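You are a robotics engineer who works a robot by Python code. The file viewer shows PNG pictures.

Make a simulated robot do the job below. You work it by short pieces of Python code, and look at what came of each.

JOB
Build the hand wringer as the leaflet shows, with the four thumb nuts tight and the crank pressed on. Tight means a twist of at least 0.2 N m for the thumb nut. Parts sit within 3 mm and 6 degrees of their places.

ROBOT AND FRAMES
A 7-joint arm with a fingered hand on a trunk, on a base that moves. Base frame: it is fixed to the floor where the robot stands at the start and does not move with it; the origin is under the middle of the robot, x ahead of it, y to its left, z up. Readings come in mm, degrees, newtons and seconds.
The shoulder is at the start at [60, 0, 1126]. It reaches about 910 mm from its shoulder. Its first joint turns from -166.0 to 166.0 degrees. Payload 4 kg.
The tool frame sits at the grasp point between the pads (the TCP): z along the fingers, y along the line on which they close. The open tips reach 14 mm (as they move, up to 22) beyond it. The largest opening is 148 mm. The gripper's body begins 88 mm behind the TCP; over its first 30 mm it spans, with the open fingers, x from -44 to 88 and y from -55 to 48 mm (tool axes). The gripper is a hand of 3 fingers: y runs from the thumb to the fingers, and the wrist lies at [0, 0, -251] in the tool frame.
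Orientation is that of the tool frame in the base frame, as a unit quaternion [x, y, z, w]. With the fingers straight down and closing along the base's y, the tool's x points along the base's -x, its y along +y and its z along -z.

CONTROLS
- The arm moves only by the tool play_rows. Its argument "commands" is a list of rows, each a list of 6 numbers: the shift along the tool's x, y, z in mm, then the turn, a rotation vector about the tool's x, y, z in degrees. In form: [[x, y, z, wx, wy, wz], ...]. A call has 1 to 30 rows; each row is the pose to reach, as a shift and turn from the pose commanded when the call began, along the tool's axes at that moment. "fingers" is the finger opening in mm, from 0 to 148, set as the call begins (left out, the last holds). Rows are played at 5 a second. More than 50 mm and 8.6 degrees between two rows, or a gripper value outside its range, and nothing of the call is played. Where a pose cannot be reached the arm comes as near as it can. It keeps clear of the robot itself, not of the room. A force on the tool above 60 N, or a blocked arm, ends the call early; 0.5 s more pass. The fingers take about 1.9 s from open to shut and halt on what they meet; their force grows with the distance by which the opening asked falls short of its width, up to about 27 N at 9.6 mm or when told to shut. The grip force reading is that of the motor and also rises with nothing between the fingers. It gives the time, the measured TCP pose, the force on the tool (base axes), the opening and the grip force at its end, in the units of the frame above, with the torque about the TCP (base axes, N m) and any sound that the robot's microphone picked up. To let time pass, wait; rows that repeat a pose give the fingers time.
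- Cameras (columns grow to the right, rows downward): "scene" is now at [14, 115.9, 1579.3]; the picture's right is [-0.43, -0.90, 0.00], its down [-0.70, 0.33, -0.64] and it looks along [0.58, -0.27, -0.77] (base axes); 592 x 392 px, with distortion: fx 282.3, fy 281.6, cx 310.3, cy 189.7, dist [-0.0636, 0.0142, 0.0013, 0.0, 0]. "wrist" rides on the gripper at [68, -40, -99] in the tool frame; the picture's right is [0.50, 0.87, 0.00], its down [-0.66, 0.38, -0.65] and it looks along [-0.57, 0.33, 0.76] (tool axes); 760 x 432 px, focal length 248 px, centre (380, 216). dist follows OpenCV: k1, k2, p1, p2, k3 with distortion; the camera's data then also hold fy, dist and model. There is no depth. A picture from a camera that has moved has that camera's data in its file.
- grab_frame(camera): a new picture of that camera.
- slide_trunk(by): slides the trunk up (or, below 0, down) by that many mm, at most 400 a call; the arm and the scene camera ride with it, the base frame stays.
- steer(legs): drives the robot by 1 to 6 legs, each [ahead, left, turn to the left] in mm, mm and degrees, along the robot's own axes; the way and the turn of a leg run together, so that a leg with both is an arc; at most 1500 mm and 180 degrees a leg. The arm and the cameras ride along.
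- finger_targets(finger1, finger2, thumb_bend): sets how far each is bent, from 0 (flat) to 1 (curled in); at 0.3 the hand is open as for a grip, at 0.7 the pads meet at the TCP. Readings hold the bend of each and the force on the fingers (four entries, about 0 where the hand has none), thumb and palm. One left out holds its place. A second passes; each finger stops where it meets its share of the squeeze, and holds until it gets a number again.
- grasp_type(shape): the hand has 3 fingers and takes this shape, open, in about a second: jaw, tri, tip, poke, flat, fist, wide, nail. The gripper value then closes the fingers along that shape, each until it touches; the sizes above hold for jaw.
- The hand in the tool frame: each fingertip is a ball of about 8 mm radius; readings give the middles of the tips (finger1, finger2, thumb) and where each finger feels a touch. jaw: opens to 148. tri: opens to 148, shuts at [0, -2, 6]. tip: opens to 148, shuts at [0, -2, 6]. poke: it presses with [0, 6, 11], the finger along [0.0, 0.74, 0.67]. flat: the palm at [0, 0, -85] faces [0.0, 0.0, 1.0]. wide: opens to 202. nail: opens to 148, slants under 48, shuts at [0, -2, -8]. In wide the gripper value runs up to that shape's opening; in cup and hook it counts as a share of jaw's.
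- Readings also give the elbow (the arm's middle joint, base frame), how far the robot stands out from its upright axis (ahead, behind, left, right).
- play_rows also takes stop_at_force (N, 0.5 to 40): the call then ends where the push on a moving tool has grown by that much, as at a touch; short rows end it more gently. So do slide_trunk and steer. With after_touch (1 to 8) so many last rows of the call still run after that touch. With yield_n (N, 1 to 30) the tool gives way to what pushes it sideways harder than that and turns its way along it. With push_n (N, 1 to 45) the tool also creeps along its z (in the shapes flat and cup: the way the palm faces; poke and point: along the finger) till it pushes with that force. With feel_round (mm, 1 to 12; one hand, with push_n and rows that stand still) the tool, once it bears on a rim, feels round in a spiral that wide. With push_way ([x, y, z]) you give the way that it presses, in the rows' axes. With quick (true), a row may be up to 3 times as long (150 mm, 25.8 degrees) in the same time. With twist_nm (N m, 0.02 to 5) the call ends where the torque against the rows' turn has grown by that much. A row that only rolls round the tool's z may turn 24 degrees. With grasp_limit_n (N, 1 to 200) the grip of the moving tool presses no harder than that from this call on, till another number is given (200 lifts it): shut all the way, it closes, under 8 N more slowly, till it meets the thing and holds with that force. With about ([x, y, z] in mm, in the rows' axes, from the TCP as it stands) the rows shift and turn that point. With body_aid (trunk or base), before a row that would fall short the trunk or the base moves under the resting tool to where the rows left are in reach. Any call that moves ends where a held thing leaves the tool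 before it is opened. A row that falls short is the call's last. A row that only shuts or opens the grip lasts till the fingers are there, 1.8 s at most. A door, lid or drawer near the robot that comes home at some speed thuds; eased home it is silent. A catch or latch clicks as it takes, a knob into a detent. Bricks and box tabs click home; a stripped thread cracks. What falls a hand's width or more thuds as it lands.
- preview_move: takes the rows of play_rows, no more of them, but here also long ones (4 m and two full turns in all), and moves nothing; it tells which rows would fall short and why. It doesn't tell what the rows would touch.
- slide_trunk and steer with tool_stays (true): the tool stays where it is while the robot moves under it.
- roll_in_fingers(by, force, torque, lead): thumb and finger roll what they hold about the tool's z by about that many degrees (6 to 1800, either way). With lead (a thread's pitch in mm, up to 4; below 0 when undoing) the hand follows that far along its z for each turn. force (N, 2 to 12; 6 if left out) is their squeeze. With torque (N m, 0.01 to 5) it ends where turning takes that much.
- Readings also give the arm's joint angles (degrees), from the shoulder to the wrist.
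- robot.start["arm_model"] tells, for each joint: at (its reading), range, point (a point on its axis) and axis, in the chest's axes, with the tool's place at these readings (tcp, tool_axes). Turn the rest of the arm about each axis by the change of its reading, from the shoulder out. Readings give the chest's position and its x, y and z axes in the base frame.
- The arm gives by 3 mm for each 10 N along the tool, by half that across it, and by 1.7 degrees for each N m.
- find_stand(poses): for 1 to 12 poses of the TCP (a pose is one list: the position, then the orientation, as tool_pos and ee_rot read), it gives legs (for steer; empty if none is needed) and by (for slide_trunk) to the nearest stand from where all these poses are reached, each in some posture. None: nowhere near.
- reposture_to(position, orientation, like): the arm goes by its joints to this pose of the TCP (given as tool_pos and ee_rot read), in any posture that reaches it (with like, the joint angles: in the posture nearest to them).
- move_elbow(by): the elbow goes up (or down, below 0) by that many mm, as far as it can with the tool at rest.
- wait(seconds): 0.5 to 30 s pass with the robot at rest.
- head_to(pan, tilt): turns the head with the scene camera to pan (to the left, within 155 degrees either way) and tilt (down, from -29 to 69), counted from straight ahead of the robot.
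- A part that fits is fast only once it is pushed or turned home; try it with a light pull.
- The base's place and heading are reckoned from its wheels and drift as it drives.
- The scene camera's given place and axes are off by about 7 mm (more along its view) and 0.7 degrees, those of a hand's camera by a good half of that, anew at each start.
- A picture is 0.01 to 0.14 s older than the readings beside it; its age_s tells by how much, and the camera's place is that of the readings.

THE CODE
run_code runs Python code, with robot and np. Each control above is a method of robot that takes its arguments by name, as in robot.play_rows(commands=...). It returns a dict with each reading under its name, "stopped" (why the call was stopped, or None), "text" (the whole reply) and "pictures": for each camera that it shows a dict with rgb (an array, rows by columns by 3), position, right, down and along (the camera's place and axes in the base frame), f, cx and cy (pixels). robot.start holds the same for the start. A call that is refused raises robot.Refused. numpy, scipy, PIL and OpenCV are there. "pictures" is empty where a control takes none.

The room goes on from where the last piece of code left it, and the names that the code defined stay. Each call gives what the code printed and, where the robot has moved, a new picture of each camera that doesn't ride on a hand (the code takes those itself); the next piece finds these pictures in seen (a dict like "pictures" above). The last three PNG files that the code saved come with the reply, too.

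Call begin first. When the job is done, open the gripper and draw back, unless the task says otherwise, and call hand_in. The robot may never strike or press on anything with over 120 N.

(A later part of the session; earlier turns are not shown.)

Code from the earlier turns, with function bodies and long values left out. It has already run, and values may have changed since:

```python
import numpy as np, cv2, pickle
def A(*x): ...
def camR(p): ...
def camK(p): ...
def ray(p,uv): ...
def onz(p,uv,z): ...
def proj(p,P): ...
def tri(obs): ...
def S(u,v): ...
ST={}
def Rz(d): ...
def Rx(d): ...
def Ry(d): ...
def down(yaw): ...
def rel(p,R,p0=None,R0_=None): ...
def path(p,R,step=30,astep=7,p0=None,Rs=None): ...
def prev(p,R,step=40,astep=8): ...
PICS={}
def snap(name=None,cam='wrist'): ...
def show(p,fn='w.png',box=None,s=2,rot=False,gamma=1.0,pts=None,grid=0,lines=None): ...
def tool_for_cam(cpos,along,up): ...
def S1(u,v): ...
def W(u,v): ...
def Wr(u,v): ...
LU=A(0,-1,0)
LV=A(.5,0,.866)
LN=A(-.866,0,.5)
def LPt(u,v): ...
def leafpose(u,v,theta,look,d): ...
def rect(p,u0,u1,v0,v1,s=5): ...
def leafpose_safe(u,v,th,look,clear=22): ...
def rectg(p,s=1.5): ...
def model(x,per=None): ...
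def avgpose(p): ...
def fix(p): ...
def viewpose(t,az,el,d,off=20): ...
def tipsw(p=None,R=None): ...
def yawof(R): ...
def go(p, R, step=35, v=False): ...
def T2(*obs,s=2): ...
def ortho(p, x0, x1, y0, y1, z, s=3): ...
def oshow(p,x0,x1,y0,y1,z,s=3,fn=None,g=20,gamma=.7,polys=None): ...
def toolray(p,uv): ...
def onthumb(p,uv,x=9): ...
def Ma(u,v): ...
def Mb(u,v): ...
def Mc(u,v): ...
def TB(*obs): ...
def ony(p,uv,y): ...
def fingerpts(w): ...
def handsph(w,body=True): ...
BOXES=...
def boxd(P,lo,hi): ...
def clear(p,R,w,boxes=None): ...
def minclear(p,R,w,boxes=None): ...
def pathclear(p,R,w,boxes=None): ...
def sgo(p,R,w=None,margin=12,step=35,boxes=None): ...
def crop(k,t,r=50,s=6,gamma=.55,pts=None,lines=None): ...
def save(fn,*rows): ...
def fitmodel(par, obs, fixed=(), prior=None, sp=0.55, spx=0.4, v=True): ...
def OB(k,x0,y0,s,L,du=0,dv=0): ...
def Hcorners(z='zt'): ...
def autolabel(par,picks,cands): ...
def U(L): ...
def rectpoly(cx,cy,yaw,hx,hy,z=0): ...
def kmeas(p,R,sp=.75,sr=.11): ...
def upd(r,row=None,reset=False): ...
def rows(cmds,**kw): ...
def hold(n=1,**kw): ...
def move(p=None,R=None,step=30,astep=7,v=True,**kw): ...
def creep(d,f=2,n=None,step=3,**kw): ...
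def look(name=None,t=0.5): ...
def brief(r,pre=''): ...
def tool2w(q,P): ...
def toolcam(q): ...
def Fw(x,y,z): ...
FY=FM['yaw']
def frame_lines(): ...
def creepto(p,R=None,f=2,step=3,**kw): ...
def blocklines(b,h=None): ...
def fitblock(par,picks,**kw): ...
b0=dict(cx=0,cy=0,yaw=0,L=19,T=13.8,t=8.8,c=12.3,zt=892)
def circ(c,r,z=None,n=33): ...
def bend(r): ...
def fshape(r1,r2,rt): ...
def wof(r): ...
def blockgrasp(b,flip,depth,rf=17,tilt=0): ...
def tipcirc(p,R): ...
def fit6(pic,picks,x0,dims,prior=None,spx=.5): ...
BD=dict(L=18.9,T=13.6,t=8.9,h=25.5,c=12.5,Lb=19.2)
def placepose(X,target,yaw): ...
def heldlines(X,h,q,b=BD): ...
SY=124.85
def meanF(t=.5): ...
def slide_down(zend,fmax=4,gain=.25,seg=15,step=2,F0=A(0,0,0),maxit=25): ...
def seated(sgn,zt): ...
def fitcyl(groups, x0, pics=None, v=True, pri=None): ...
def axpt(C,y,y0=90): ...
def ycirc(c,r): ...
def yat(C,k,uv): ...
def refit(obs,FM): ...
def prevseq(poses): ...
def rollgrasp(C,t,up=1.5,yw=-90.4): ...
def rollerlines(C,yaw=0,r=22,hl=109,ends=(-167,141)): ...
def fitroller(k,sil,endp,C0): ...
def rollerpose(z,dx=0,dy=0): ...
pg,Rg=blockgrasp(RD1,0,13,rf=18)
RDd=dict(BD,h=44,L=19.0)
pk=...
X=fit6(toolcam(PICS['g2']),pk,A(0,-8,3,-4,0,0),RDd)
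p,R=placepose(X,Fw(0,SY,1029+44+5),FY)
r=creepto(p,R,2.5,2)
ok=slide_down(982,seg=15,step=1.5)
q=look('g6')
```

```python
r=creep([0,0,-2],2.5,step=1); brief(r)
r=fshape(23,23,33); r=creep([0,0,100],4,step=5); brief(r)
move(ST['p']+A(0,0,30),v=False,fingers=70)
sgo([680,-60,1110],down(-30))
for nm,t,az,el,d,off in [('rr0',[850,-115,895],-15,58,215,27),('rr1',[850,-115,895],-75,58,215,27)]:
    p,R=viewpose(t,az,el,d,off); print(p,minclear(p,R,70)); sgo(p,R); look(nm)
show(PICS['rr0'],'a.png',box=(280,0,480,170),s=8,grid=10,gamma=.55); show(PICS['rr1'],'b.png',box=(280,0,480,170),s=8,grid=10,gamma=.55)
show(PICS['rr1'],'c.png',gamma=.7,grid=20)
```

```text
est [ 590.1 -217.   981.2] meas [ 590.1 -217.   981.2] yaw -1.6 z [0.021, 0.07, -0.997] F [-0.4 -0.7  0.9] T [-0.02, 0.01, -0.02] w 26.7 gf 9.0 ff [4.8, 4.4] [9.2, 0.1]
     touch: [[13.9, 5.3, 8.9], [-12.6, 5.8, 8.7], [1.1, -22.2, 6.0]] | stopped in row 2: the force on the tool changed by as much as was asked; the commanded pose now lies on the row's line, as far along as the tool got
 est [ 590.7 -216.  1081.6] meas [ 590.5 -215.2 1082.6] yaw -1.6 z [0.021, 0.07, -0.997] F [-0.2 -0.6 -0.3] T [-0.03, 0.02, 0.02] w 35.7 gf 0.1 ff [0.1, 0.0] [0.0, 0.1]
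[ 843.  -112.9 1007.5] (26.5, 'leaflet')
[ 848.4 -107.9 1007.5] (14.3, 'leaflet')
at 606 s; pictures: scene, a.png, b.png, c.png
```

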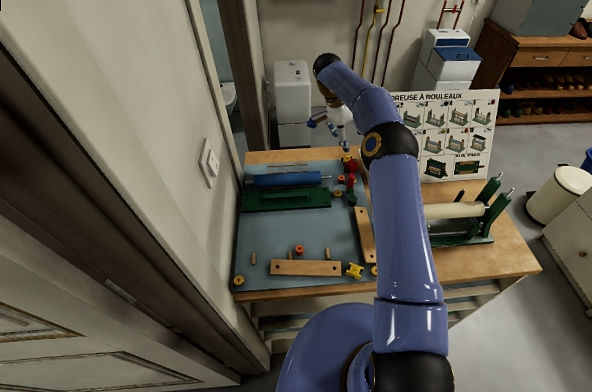

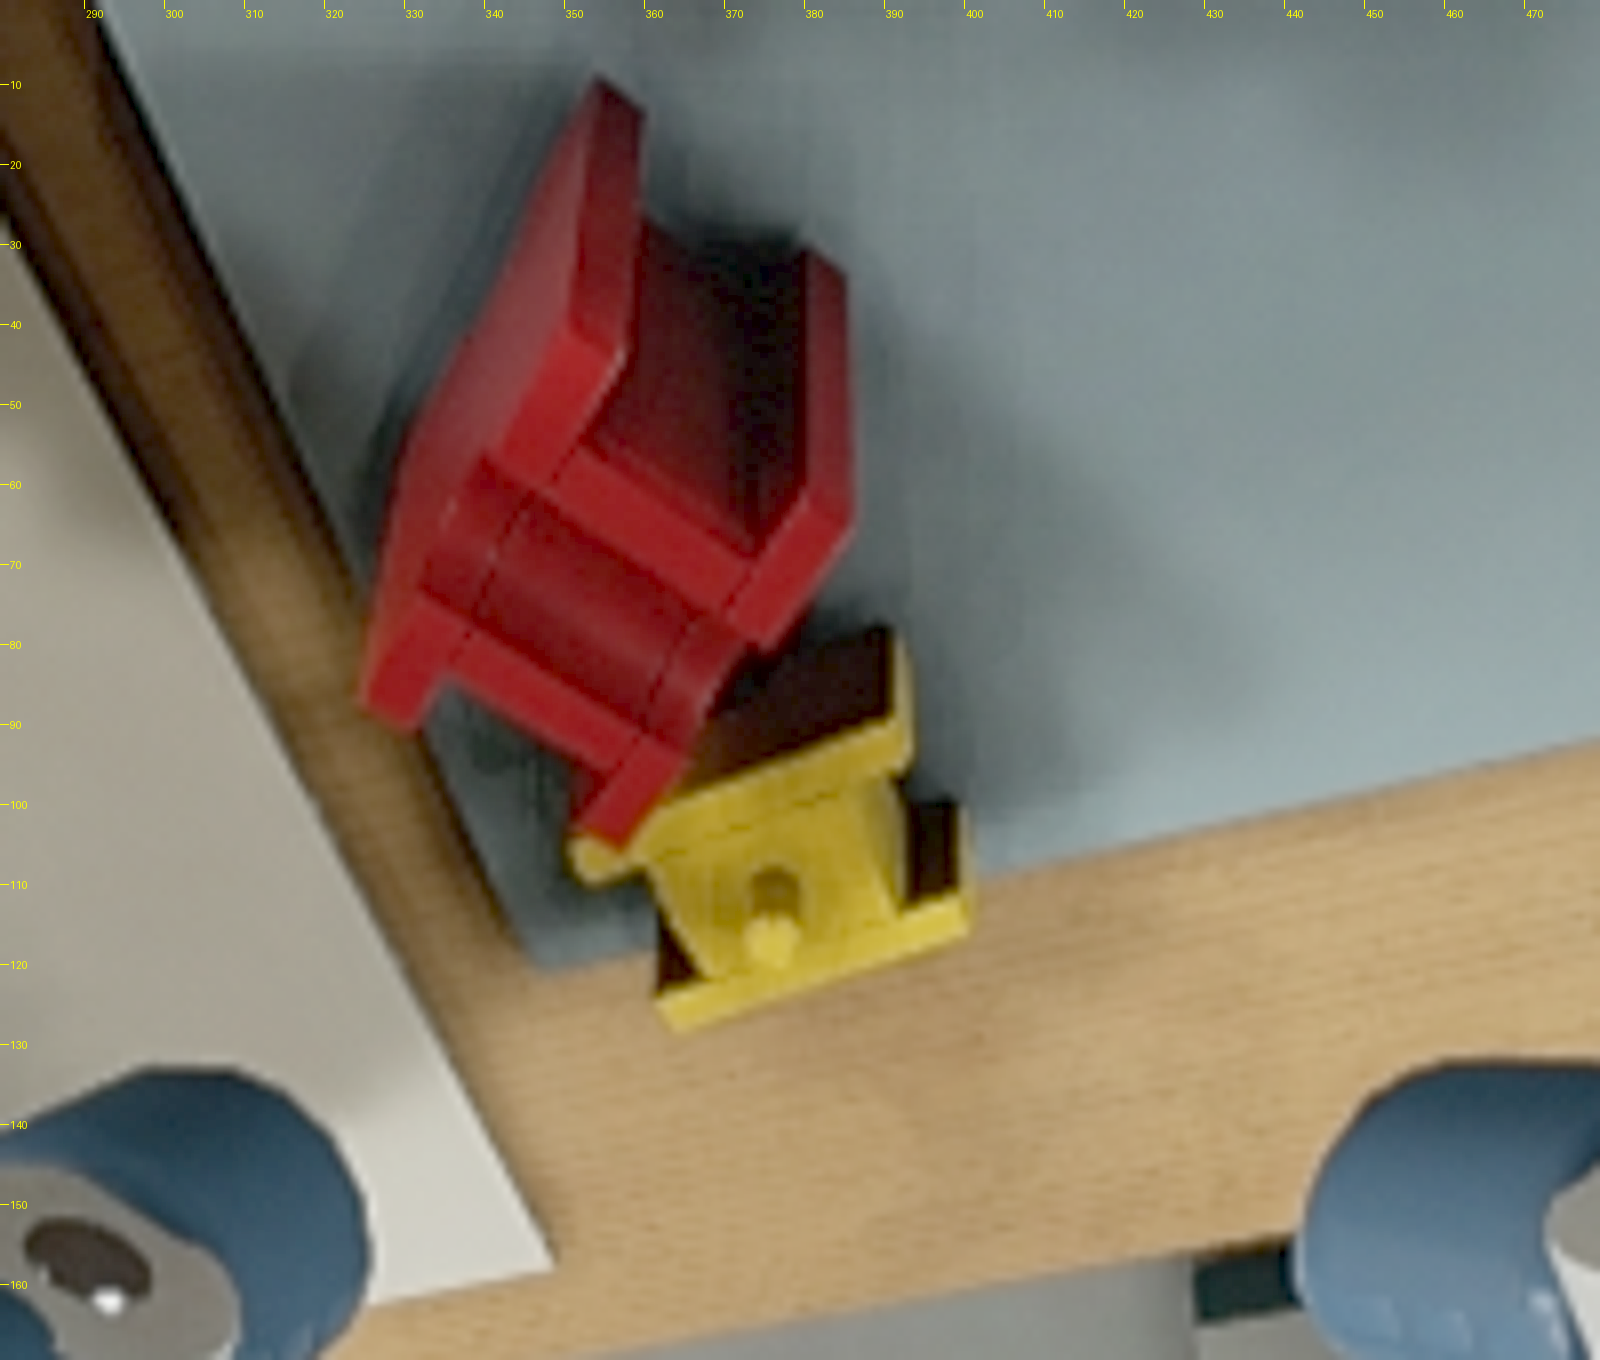

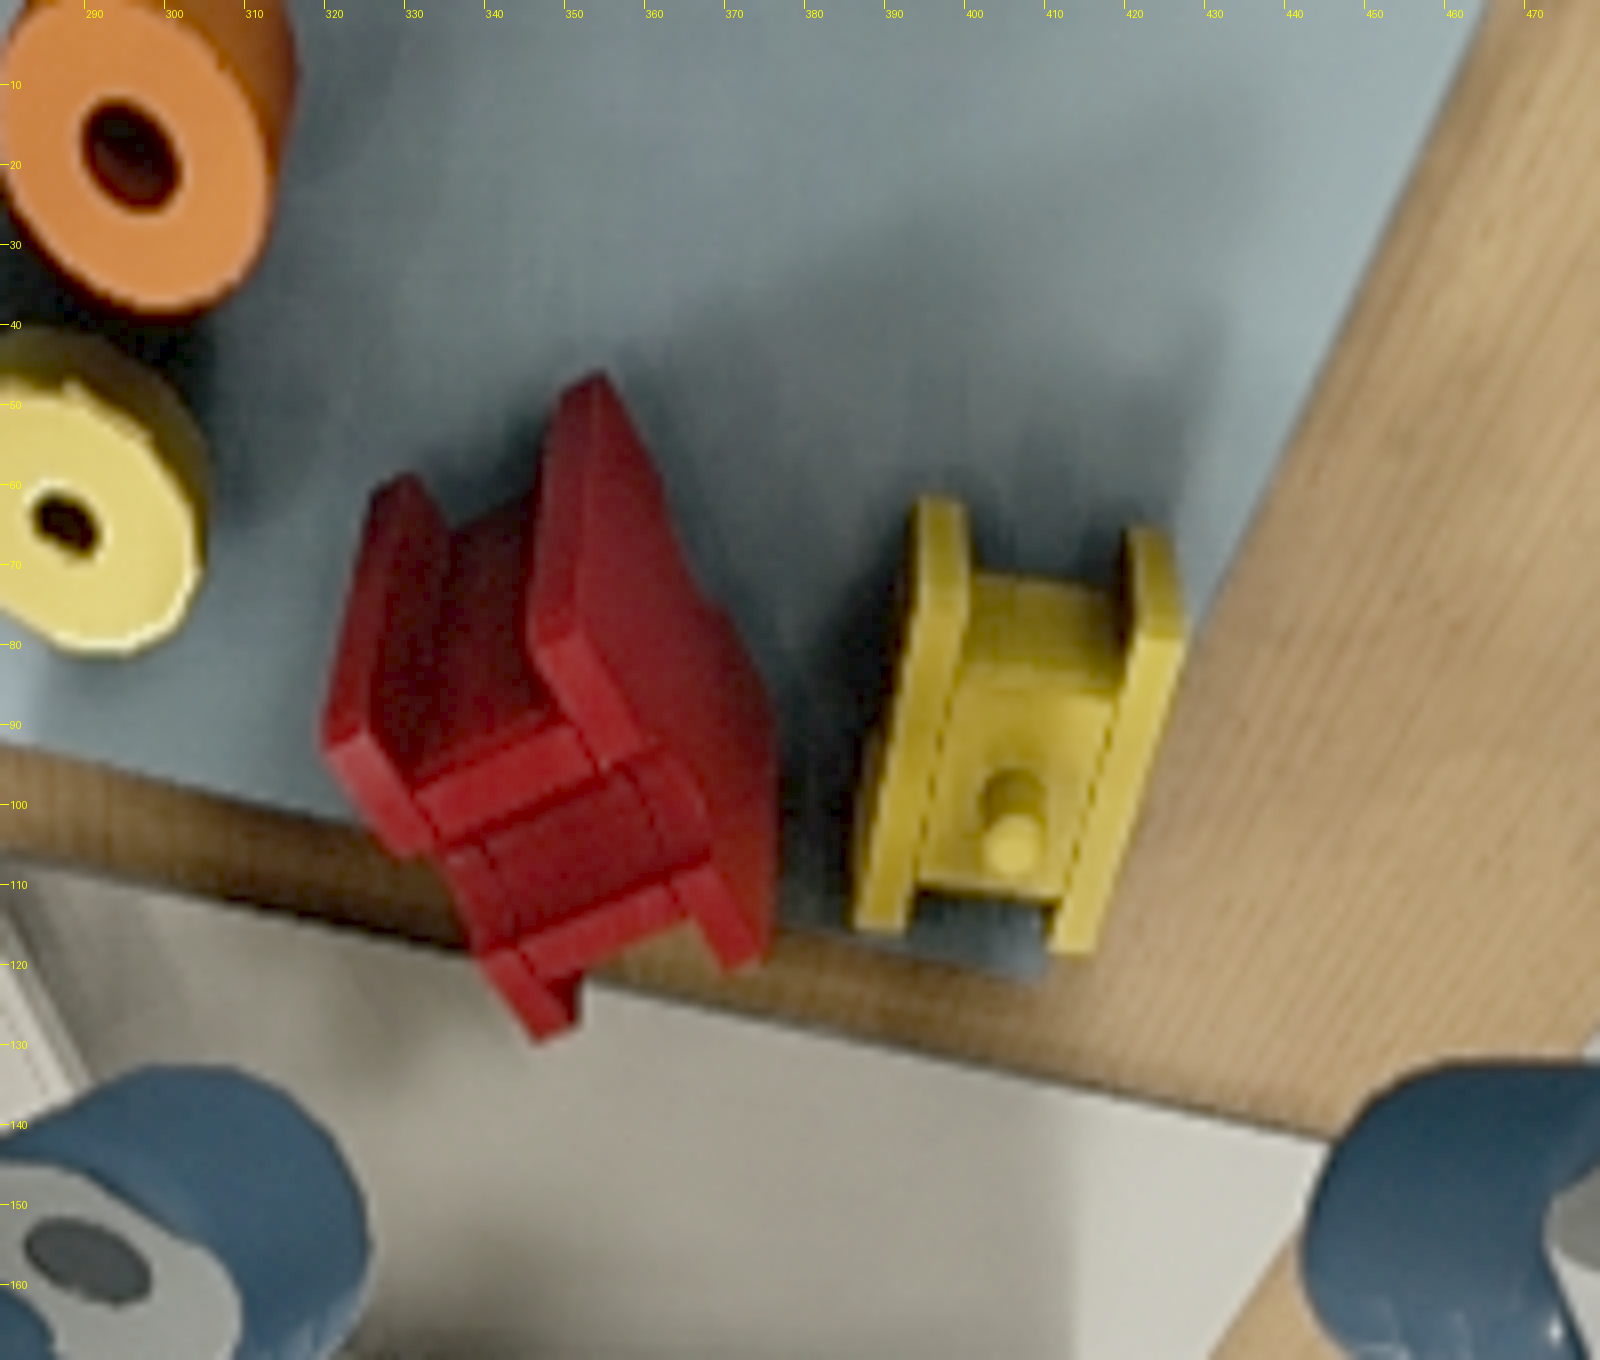

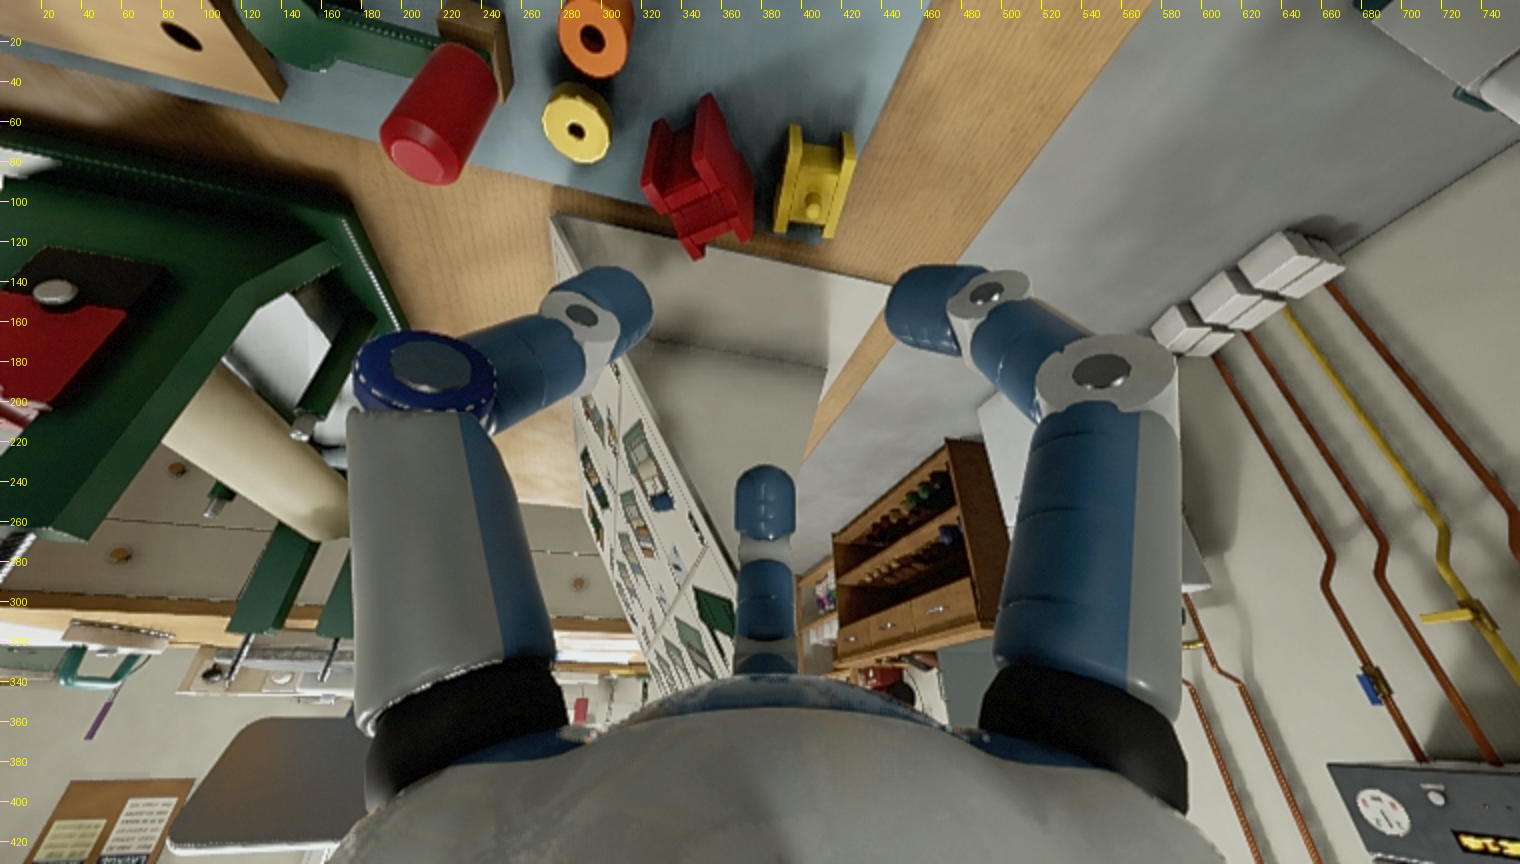

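```python
pk=OB('rr0',280,0,8,U([(563,333),(622,362),(808,502),(857,528),(360,703),(412,735),(575,827),(622,850)]))+OB('rr1',280,0,8,U([(320,755),(368,735),(535,655),(582,640),(535,1048),(578,1028),(725,975),(768,958)]))
RD2=fitblock(dict(b0,zt=912),pk)
pk=OB('rr0',280,0,8,U([(590,888),(568,850),(912,760),(897,720),(652,998),(675,1035),(972,928),(957,895)]))+OB('rr1',280,0,8,U([(855,930),(903,933),(1050,950),(1093,955),(912,608),(962,612),(1133,637),(1185,642)]))
YB2=fitblock(dict(b0,zt=888),pk)
sh=A(-1.3,.3,.5)
NUT3=TB(('ro1',260,0,6,385,135),('ro2',240,0,6,401,806))[0]+sh; OR2=TB(('ro1',260,0,6,696,236),('ro2',240,0,6,525,646))[0]+sh
print(NUT3,OR2,onz(PICS['rr1'],(280+66/8-.5,526/8-.5),NUT3[2]),onz(PICS['rr1'],(280+131/8-.5,156/8-.5),OR2[2]))
HT=TB(('ro2',240,0,6,55,775),('rr1',0,0,2,417,160),('m2',0,0,2,592,238)); print('handle top',HT)
print('leaflet corner',onz(PICS['rr1'],(276,107),868),onz(PICS['rr0'],(280+558/8,1270/8),868))
BOXES['leaflet']=(A(756,-183,868)+210*LU+148*LV-3*LN,np.c_[LU,LV,LN],[211,152,5]); BOXES['leafback']=([760,-605,850],[950,-182,872])
def cylbox(c,r,z0=866): return ([c[0]-r,c[1]-r,z0],[c[0]+r,c[1]+r,c[2]])
def blkbox(b,h): return (A(b['cx'],b['cy'],b['zt']-h/2),Rz(b['yaw']),[20,14,h/2])
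B=dict(BOXES,handle=cylbox(HT[0],11),nut3=cylbox(NUT3,12),or2=cylbox(OR2,11),y2=blkbox(YB2,20),blue=([768,-56,866],[812,230,912]))
for flip in (0,-180,-360):
  for tx in (0,6,-6):
    for ty in (0,6,-6,10,-10):
        c=A(RD2['cx'],RD2['cy'],RD2['zt']+1-11.5); R=Rx(-tx)@Ry(-ty)@down(RD2['yaw']+flip); p=c-R@A(0,9-21.6,6)
        if yawof(R)<60 and abs(yawof(R)-RD2['yaw']-flip)<20 and ty>=0 and tx>=0:
            print(flip,tx,ty,p,R[:,2],minclear(p,R,[32,32,59],B),minclear(p+A(0,5,60),R,[32,32,59],B),round(np.linalg.norm(p-251*R[:,2]-A(200,-68,1127))))
```

```text
{'cx': 826.92, 'cy': -128.63, 'yaw': 129.79, 'L': 18.82, 'T': 13.84, 't': 8.87, 'c': 12.3, 'zt': 911.86}
px err [1.2 0.4 0.7 1.1 0.4 0.6 0.7 0.8 0.5 0.1 0.2 1.  0.2 0.7 0.1 0.1]
pic shifts {'rr0': [0.0, -0.0, -0.1], 'rr1': [-0.0, 0.0, 0.1]}
{'cx': 874.35, 'cy': -125.96, 'yaw': 97.82, 'L': 19.14, 'T': 13.92, 't': 8.65, 'c': 12.3, 'zt': 887.32}
px err [0.4 0.4 0.8 1.  0.8 0.3 0.3 0.3 0.3 0.5 0.4 0.3 0.3 0.4 0.5 0.3]
pic shifts {'rr0': [0.1, -0.1, -0.2], 'rr1': [-0.1, 0.1, 0.2]}
[ 776.1 -126.1  883. ] [784.1 -90.  889. ] [ 776.  -125.1  883. ] [784. -89. 889.]
handle top (array([ 743.8, -108.8,  944. ]), array([1.3, 0.7, 0.6]))
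leaflet corner [ 759.6 -179.   868. ] [ 945.1 -180.1  868. ]
-180 0 0 [ 836.6 -120.6  907.4] [ 0.  0. -1.] (6.1, 'y2') (23.1, 'leaflet') 640
-180 0 6 [ 835.9 -120.6  908.3] [ 0.1  0.  -1. ] (9.5, 'y2') (28.8, 'leaflet') 613
-180 0 10 [ 835.4 -120.6  909. ] [ 0.2  0.  -1. ] (11.7, 'y2') (30.8, 'leaflet') 595
-180 6 0 [ 836.6 -120.   906.5] [ 0.  -0.1 -1. ] (6.1, 'y2') (32.9, 'leaflet') 638
-180 6 6 [ 835.9 -119.9  907.5] [ 0.1 -0.1 -1. ] (9.5, 'y2') (32.6, 'leaflet') 611
-180 6 10 [ 835.4 -119.8  908.1] [ 0.2 -0.1 -1. ] (11.7, 'y2') (32.4, 'leaflet') 593
-360 0 0 [ 817.2 -136.7  907.4] [ 0.  0. -1.] (-11.0, 'leaflet') (-5.5, 'leaflet') 622
-360 0 6 [ 816.7 -136.7  906.3] [ 0.1  0.  -1. ] (-12.6, 'leaflet') (-4.1, 'leaflet') 595
-360 0 10 [ 816.3 -136.7  905.6] [ 0.2  0.  -1. ] (-12.4, 'leaflet') (-4.0, 'leaflet') 577
-360 6 0 [ 817.2 -136.   908.2] [ 0.  -0.1 -1. ] (-6.5, 'leaflet') (-0.6, 'leaflet') 619
-360 6 6 [ 816.7 -136.1  907.1] [ 0.1 -0.1 -1. ] (-8.9, 'leaflet') (2.1, 'leaflet') 593
-360 6 10 [ 816.3 -136.2  906.4] [ 0.2 -0.1 -1. ] (-9.0, 'leaflet') (3.6, 'leaflet') 575
at 606 s; pictures: none, as the robot has not moved
```

```python
pg,Rg=blockgrasp(RD2,-180,11.5,rf=18)
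r=fshape(24,24,37.5)
sgo(pg+A(0,8,75),Rg,[32,32,60],boxes=B); sgo(pg+A(0,0,30),Rg,[32,32,60],step=10,margin=8,boxes=B); q=look('g0')
show(q,'b.png',box=(250,60,520,280),s=4,gamma=.6,lines=[proj(q,L) for L in blocklines(RD2,44)+tipcirc(pg,Rg)])
r=creepto(pg,Rg,2.5,2); brief(r)
assert not r['stopped']
r=fshape(10,10,28); r=upd(robot.wait(seconds=.6)); brief(r); print(r['fingertips'],r['bend'])
move(ST['p']+A(0,4,60),step=8,v=False); move([790,-70,1030],step=15,v=False)
move([620,20,1010],down(0),step=20)
q=look('g2'); brief(ST['r']); print(ST['r']['fingertips'])
show(q,'a.png',box=(310,100,450,240),s=10,gamma=.5,grid=10)
```

```text
est [ 836.7 -120.6  907.4] meas [ 837.3 -120.5  907.5] yaw -50.2 z [0.0, -0.0, -1.0] F [ 0.4 -0.1  0.1] T [0.02, 0.0, -0.01] w 39.4 gf 0.0 ff [0.0, 0.1] [0.1, 0.0]
 est [ 836.8 -120.4  907.5] meas [ 837.  -120.   907.8] yaw -50.2 z [0.001, -0.0, -1.0] F [0.5 0.5 1.1] T [-0.03, -0.04, 0.02] w 26.8 gf 8.1 ff [4.5, 4.5] [8.6, 0.0]
     touch: [[13.2, 6.7, 8.2], [-15.0, 6.2, 9.0], [0.2, -21.4, 4.9]]
[[13.5, 11.1, 8.5], [-15.0, 11.7, 8.6], [-0.3, -28.0, 5.3]] [0.63, 0.63, 0.58]
 est [ 620.1   19.5 1010.4] meas [ 620.1   19.2 1010.7] yaw -0.0 z [0.001, -0.001, -1.0] F [-0.2  0.  -0.1] T [-0.02, 0.02, 0.02] w 26.7 gf 8.8 ff [4.2, 4.4] [8.5, 0.1]
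     touch: [[13.5, 6.2, 7.9], [-15.3, 6.2, 9.3], [0.0, -22.4, 5.8]]
 est [ 619.5   20.  1010.6] meas [ 620.1   19.1 1010.7] yaw 0.1 z [0.0, -0.002, -1.0] F [-0.3  0.2 -0.6] T [0.02, -0.04, -0.01] w 26.7 gf 8.5 ff [4.1, 4.4] [8.7, 0.0]
     touch: [[14.4, 5.7, 7.7], [-15.2, 6.1, 9.8], [-0.1, -21.9, 5.9]]
[[13.5, 11.1, 8.5], [-15.0, 12.1, 9.0], [0.3, -26.9, 5.0]]
at 623 s; pictures: scene, b.png, a.png
```

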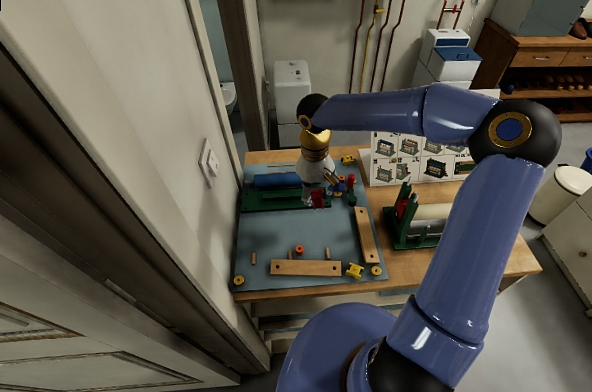

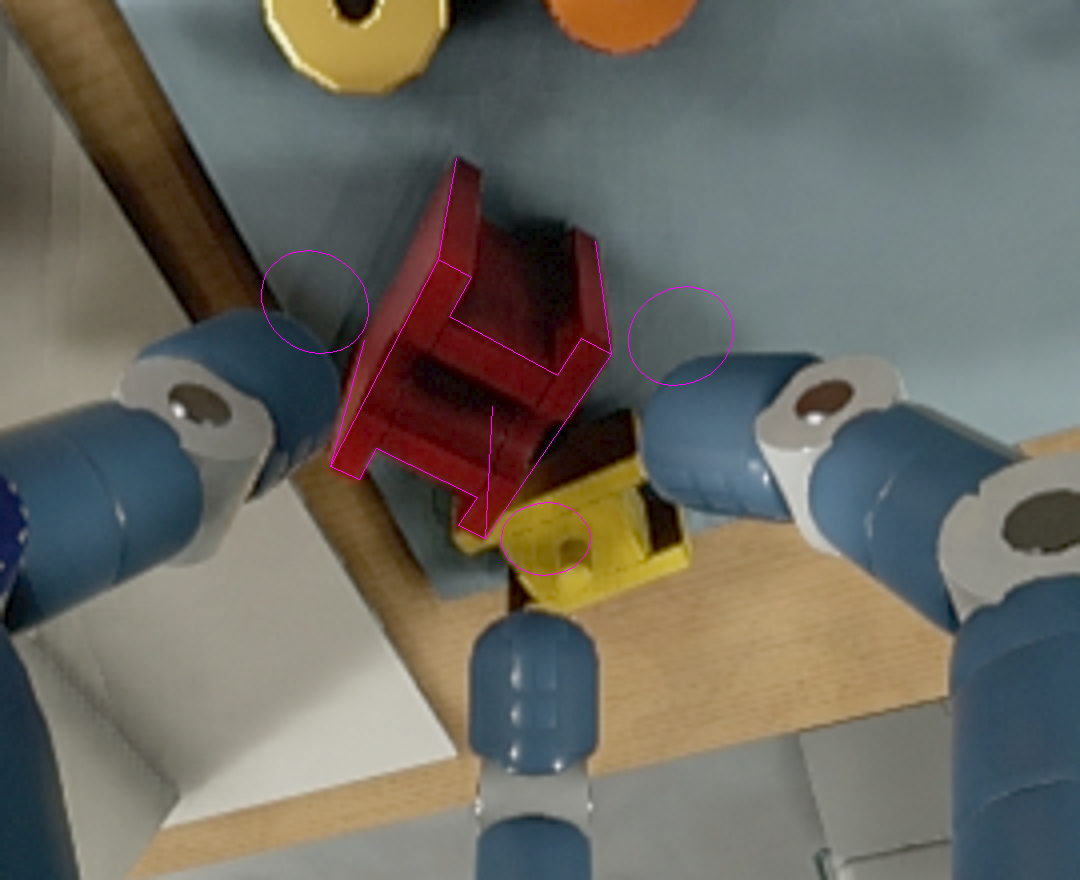

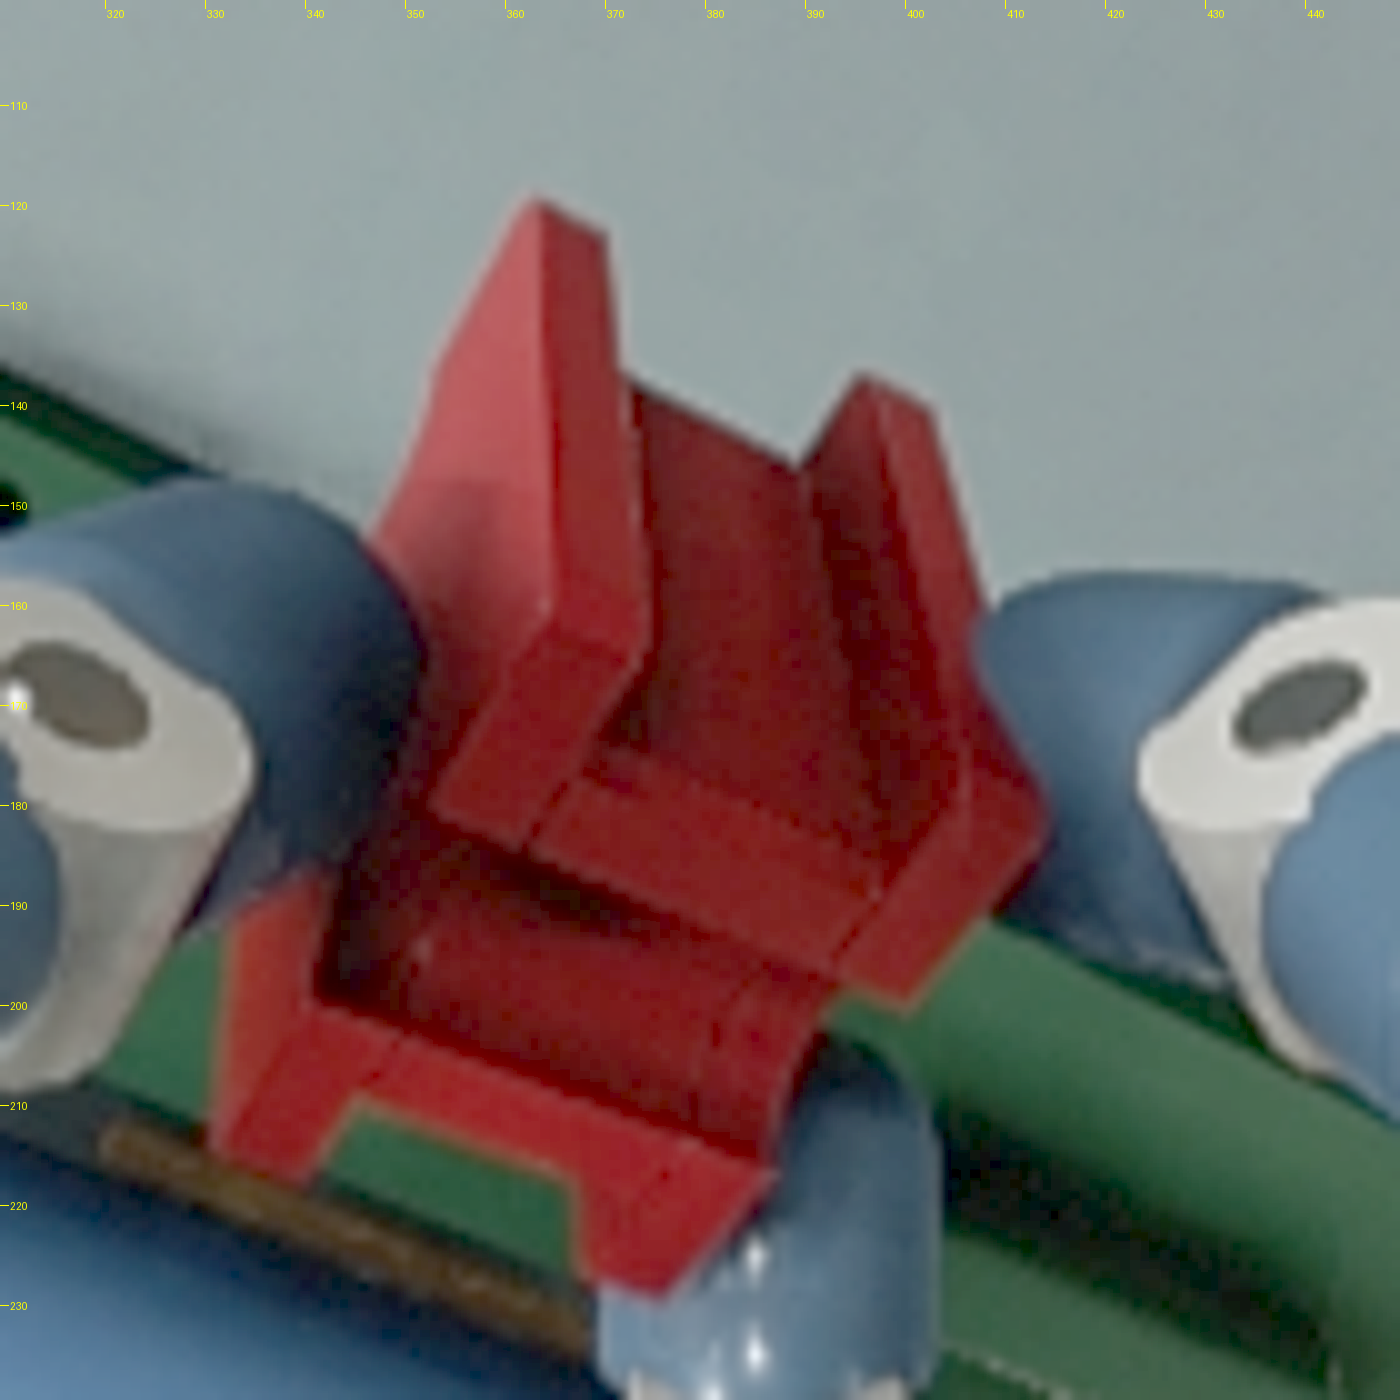

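```python
pk=OB('g2',310,100,10,[('-Lb,-T,-h',535,197),('-Lb,-t,-h',608,232),('-Lb,t,-h',865,370),('-Lb,T,-h',935,405),('-c,t,-h',798,467),('-L,-T,0',540,630),('-L,-t,0',635,672),('L,-T,0',207,1155),('L,-t,0',298,1190),('L,t,0',585,1282),('L,T,0',662,1303),('-7,T,0',905,1012),('-L,T,0',1045,845),('-7,-T,0',430,812),('7,-T,0',315,1005),('7,T,0',775,1172)])
X=fit6(toolcam(PICS['g2']),pk,A(0,-8,3,-4,0,0),RDd)
move([600,0,1130],down(0),step=20,v=False)
p,R=placepose(X,Fw(0,-SY,1130),FY); move(p,R,step=20,v=False)
p,R=placepose(X,Fw(0,-SY,1095),FY); move(p,R,step=10,v=False); look('g3')
p,R=placepose(X,Fw(0,-SY,1029+44+5),FY); r=creepto(p,R,2.5,2); brief(r); q=look('g4')
show(q,'a.png',box=(290,60,490,290),s=5,gamma=.5,grid=10,lines=[proj(q,L) for L in frame_lines()+heldlines(X,44,q)])
ok=slide_down(982,seg=15,step=1.5); brief(ST['r']); print(ok)
q=look('g6'); show(q,'b.png',gamma=.5)
```

```text
pose [1.13, -7.27, 5.75, -5.08, 1.55, 0.06] sd [0.27, 0.15, 0.41, 0.26, 0.26, 0.28]
err [0.1 0.3 0.  0.6 1.3 0.8 0.6 1.4 0.5 0.3 0.5 0.3 0.9 0.3 0.7 1.2]
 est [ 584.1 -466.6 1072.9] meas [ 584.2 -466.6 1073.1] yaw -1.1 z [0.03, 0.088, -0.996] F [1.  0.3 0. ] T [0.05, 0.02, 0.02] w 26.6 gf 8.3 ff [4.3, 4.2] [8.5, 0.1]
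     touch: [[14.0, 6.3, 7.7], [-14.6, 5.7, 8.8], [-0.5, -22.4, 4.9]]
  z 1073.0 [ 583.8 -466.4] F [ 0.2  0.2 -0.1]
  z 1067.5 [ 584.6 -465.8] F [-0.2 -0.2 -0.6]
  z 1052.0 [ 584.  -465.8] F [ 2.1 -0.4  0.1]
  z 1036.6 [ 584.1 -465.7] F [0.1 1.3 0. ]
  z 1022.1 [ 584.  -465.6] F [-0.1 -1.5  0.1]
  z 1007.1 [ 583.9 -466. ] F [ 1.1  0.4 -0.1]
  z 992.3 [ 584.2 -466.1] F [-0.4  0.2 -0.6]
  z 981.7 [ 584.6 -466. ] F [-0.2  1.2 -0.4]
 est [ 584.6 -466.   981.7] meas [ 586.2 -465.6  980.5] yaw -1.2 z [0.029, 0.088, -0.996] F [-0.2  1.2 -0.4] T [0.03, -0.01, 0.05] w 25.8 gf 8.7 ff [4.6, 4.4] [8.4, 0.0]
     touch: [[10.6, 4.7, 8.1], [-14.4, 5.8, 8.3], [0.6, -23.2, 4.6]]
True
at 656 s; pictures: scene, a.png, b.png
```

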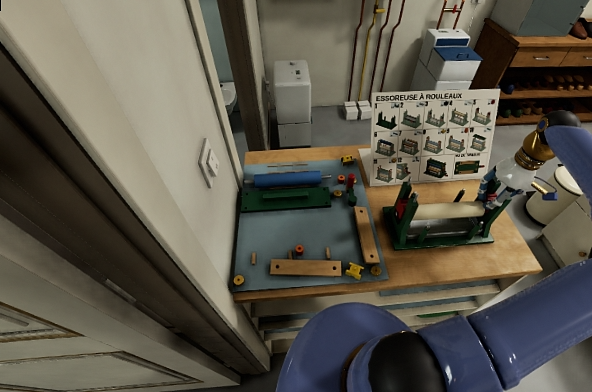

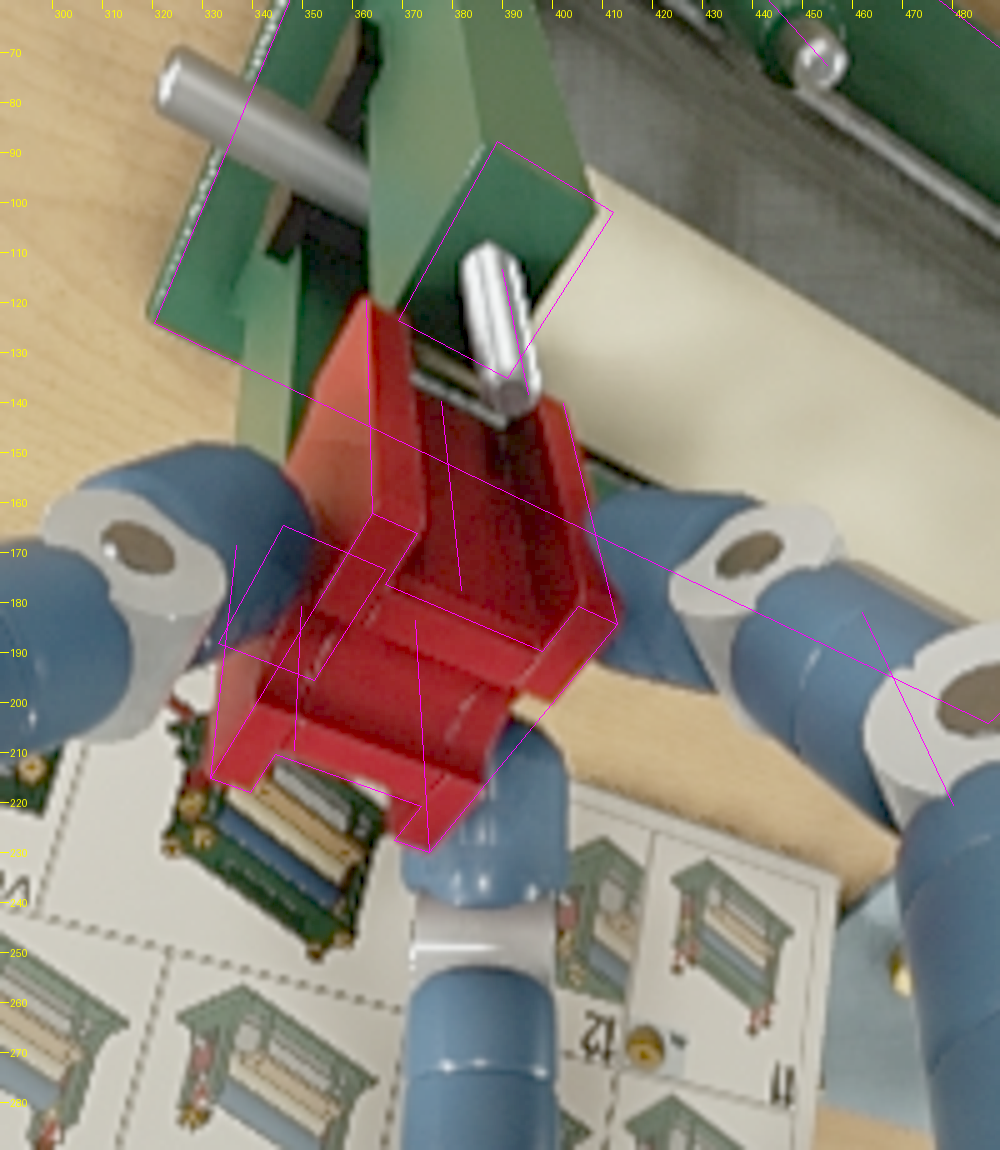

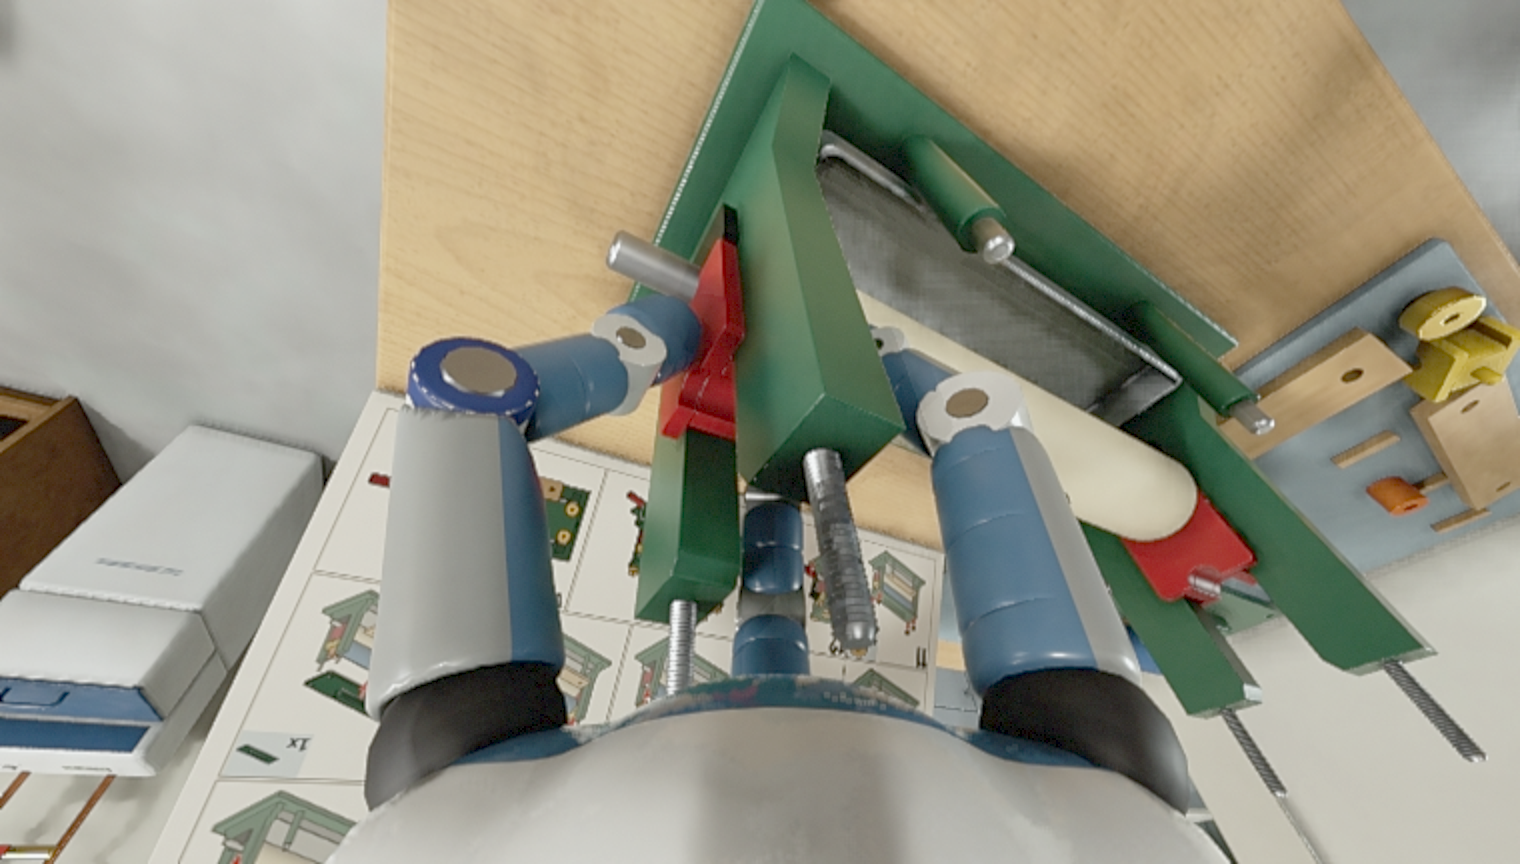

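```python
r=creep([0,0,-2],2.5,step=1); brief(r)
r=fshape(23,23,33); r=creep([0,0,100],4,step=5); brief(r)
move(ST['p']+A(0,0,40),v=False)
sgo([640,-60,1120],down(-60),60); sgo([700,40,1060],down(-90),60)
BC=A(789.8,87.2,890)
pg,Rg=rollgrasp(BC,-5,up=1,yw=-90.3)
print(prevseq([(pg+A(-10,0,80),Rg),(pg+A(0,0,40),Rg),(pg,Rg)]))
r=fshape(49,49,43.5)
sgo(pg+A(-10,0,80),Rg,80); sgo(pg+A(0,0,36),Rg,80,step=10); q=look('g0'); brief(ST['r']); print(ST['r']['joint angles'],tipsw(pg,Rg))
show(q,'a.png',box=(200,0,600,330),s=4,gamma=.6,grid=10,lines=[proj(q,L) for L in [l for l in rollerlines(BC,-.3,ends=(-141,141)) if l[0][1]<100]+tipcirc(pg,Rg)])
```

```text
est [ 584.4 -465.7  979.7] meas [ 583.9 -464.7  980.8] yaw -1.2 z [0.029, 0.089, -0.996] F [0.1 0.3 0.3] T [0.05, 0.02, 0.03] w 25.8 gf 8.9 ff [4.6, 4.5] [8.5, 0.0]
     touch: [[10.8, 4.5, 7.6], [-14.8, 4.7, 7.2], [0.4, -23.7, 4.5]]
 est [ 583.9 -465.6 1079.6] meas [ 582.9 -465.6 1079.1] yaw -1.2 z [0.029, 0.089, -0.996] F [ 0.5 -0.8  0.6] T [-0.01, 0.04, 0.0] w 35.3 gf 0.1 ff [0.1, 0.0] [0.1, 0.1]
every row is in reach
 est [799.2  87.1 932.4] meas [797.8  86.7 932.7] yaw -90.3 z [-0.087, 0.0, -0.996] F [-0.1 -0.1 -0.3] T [-0.04, 0.01, -0.02] w 67.2 gf 0.0 ff [0.0, 0.0] [0.1, 0.1]
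[0.2, 71.0, 46.7, 39.9, -41.9, 84.8, 28.1] [[825.  130.8 888.7]
 [824.4  43.1 888.1]
 [754.7  86.9 894. ]]
at 672 s; pictures: scene, a.png
```

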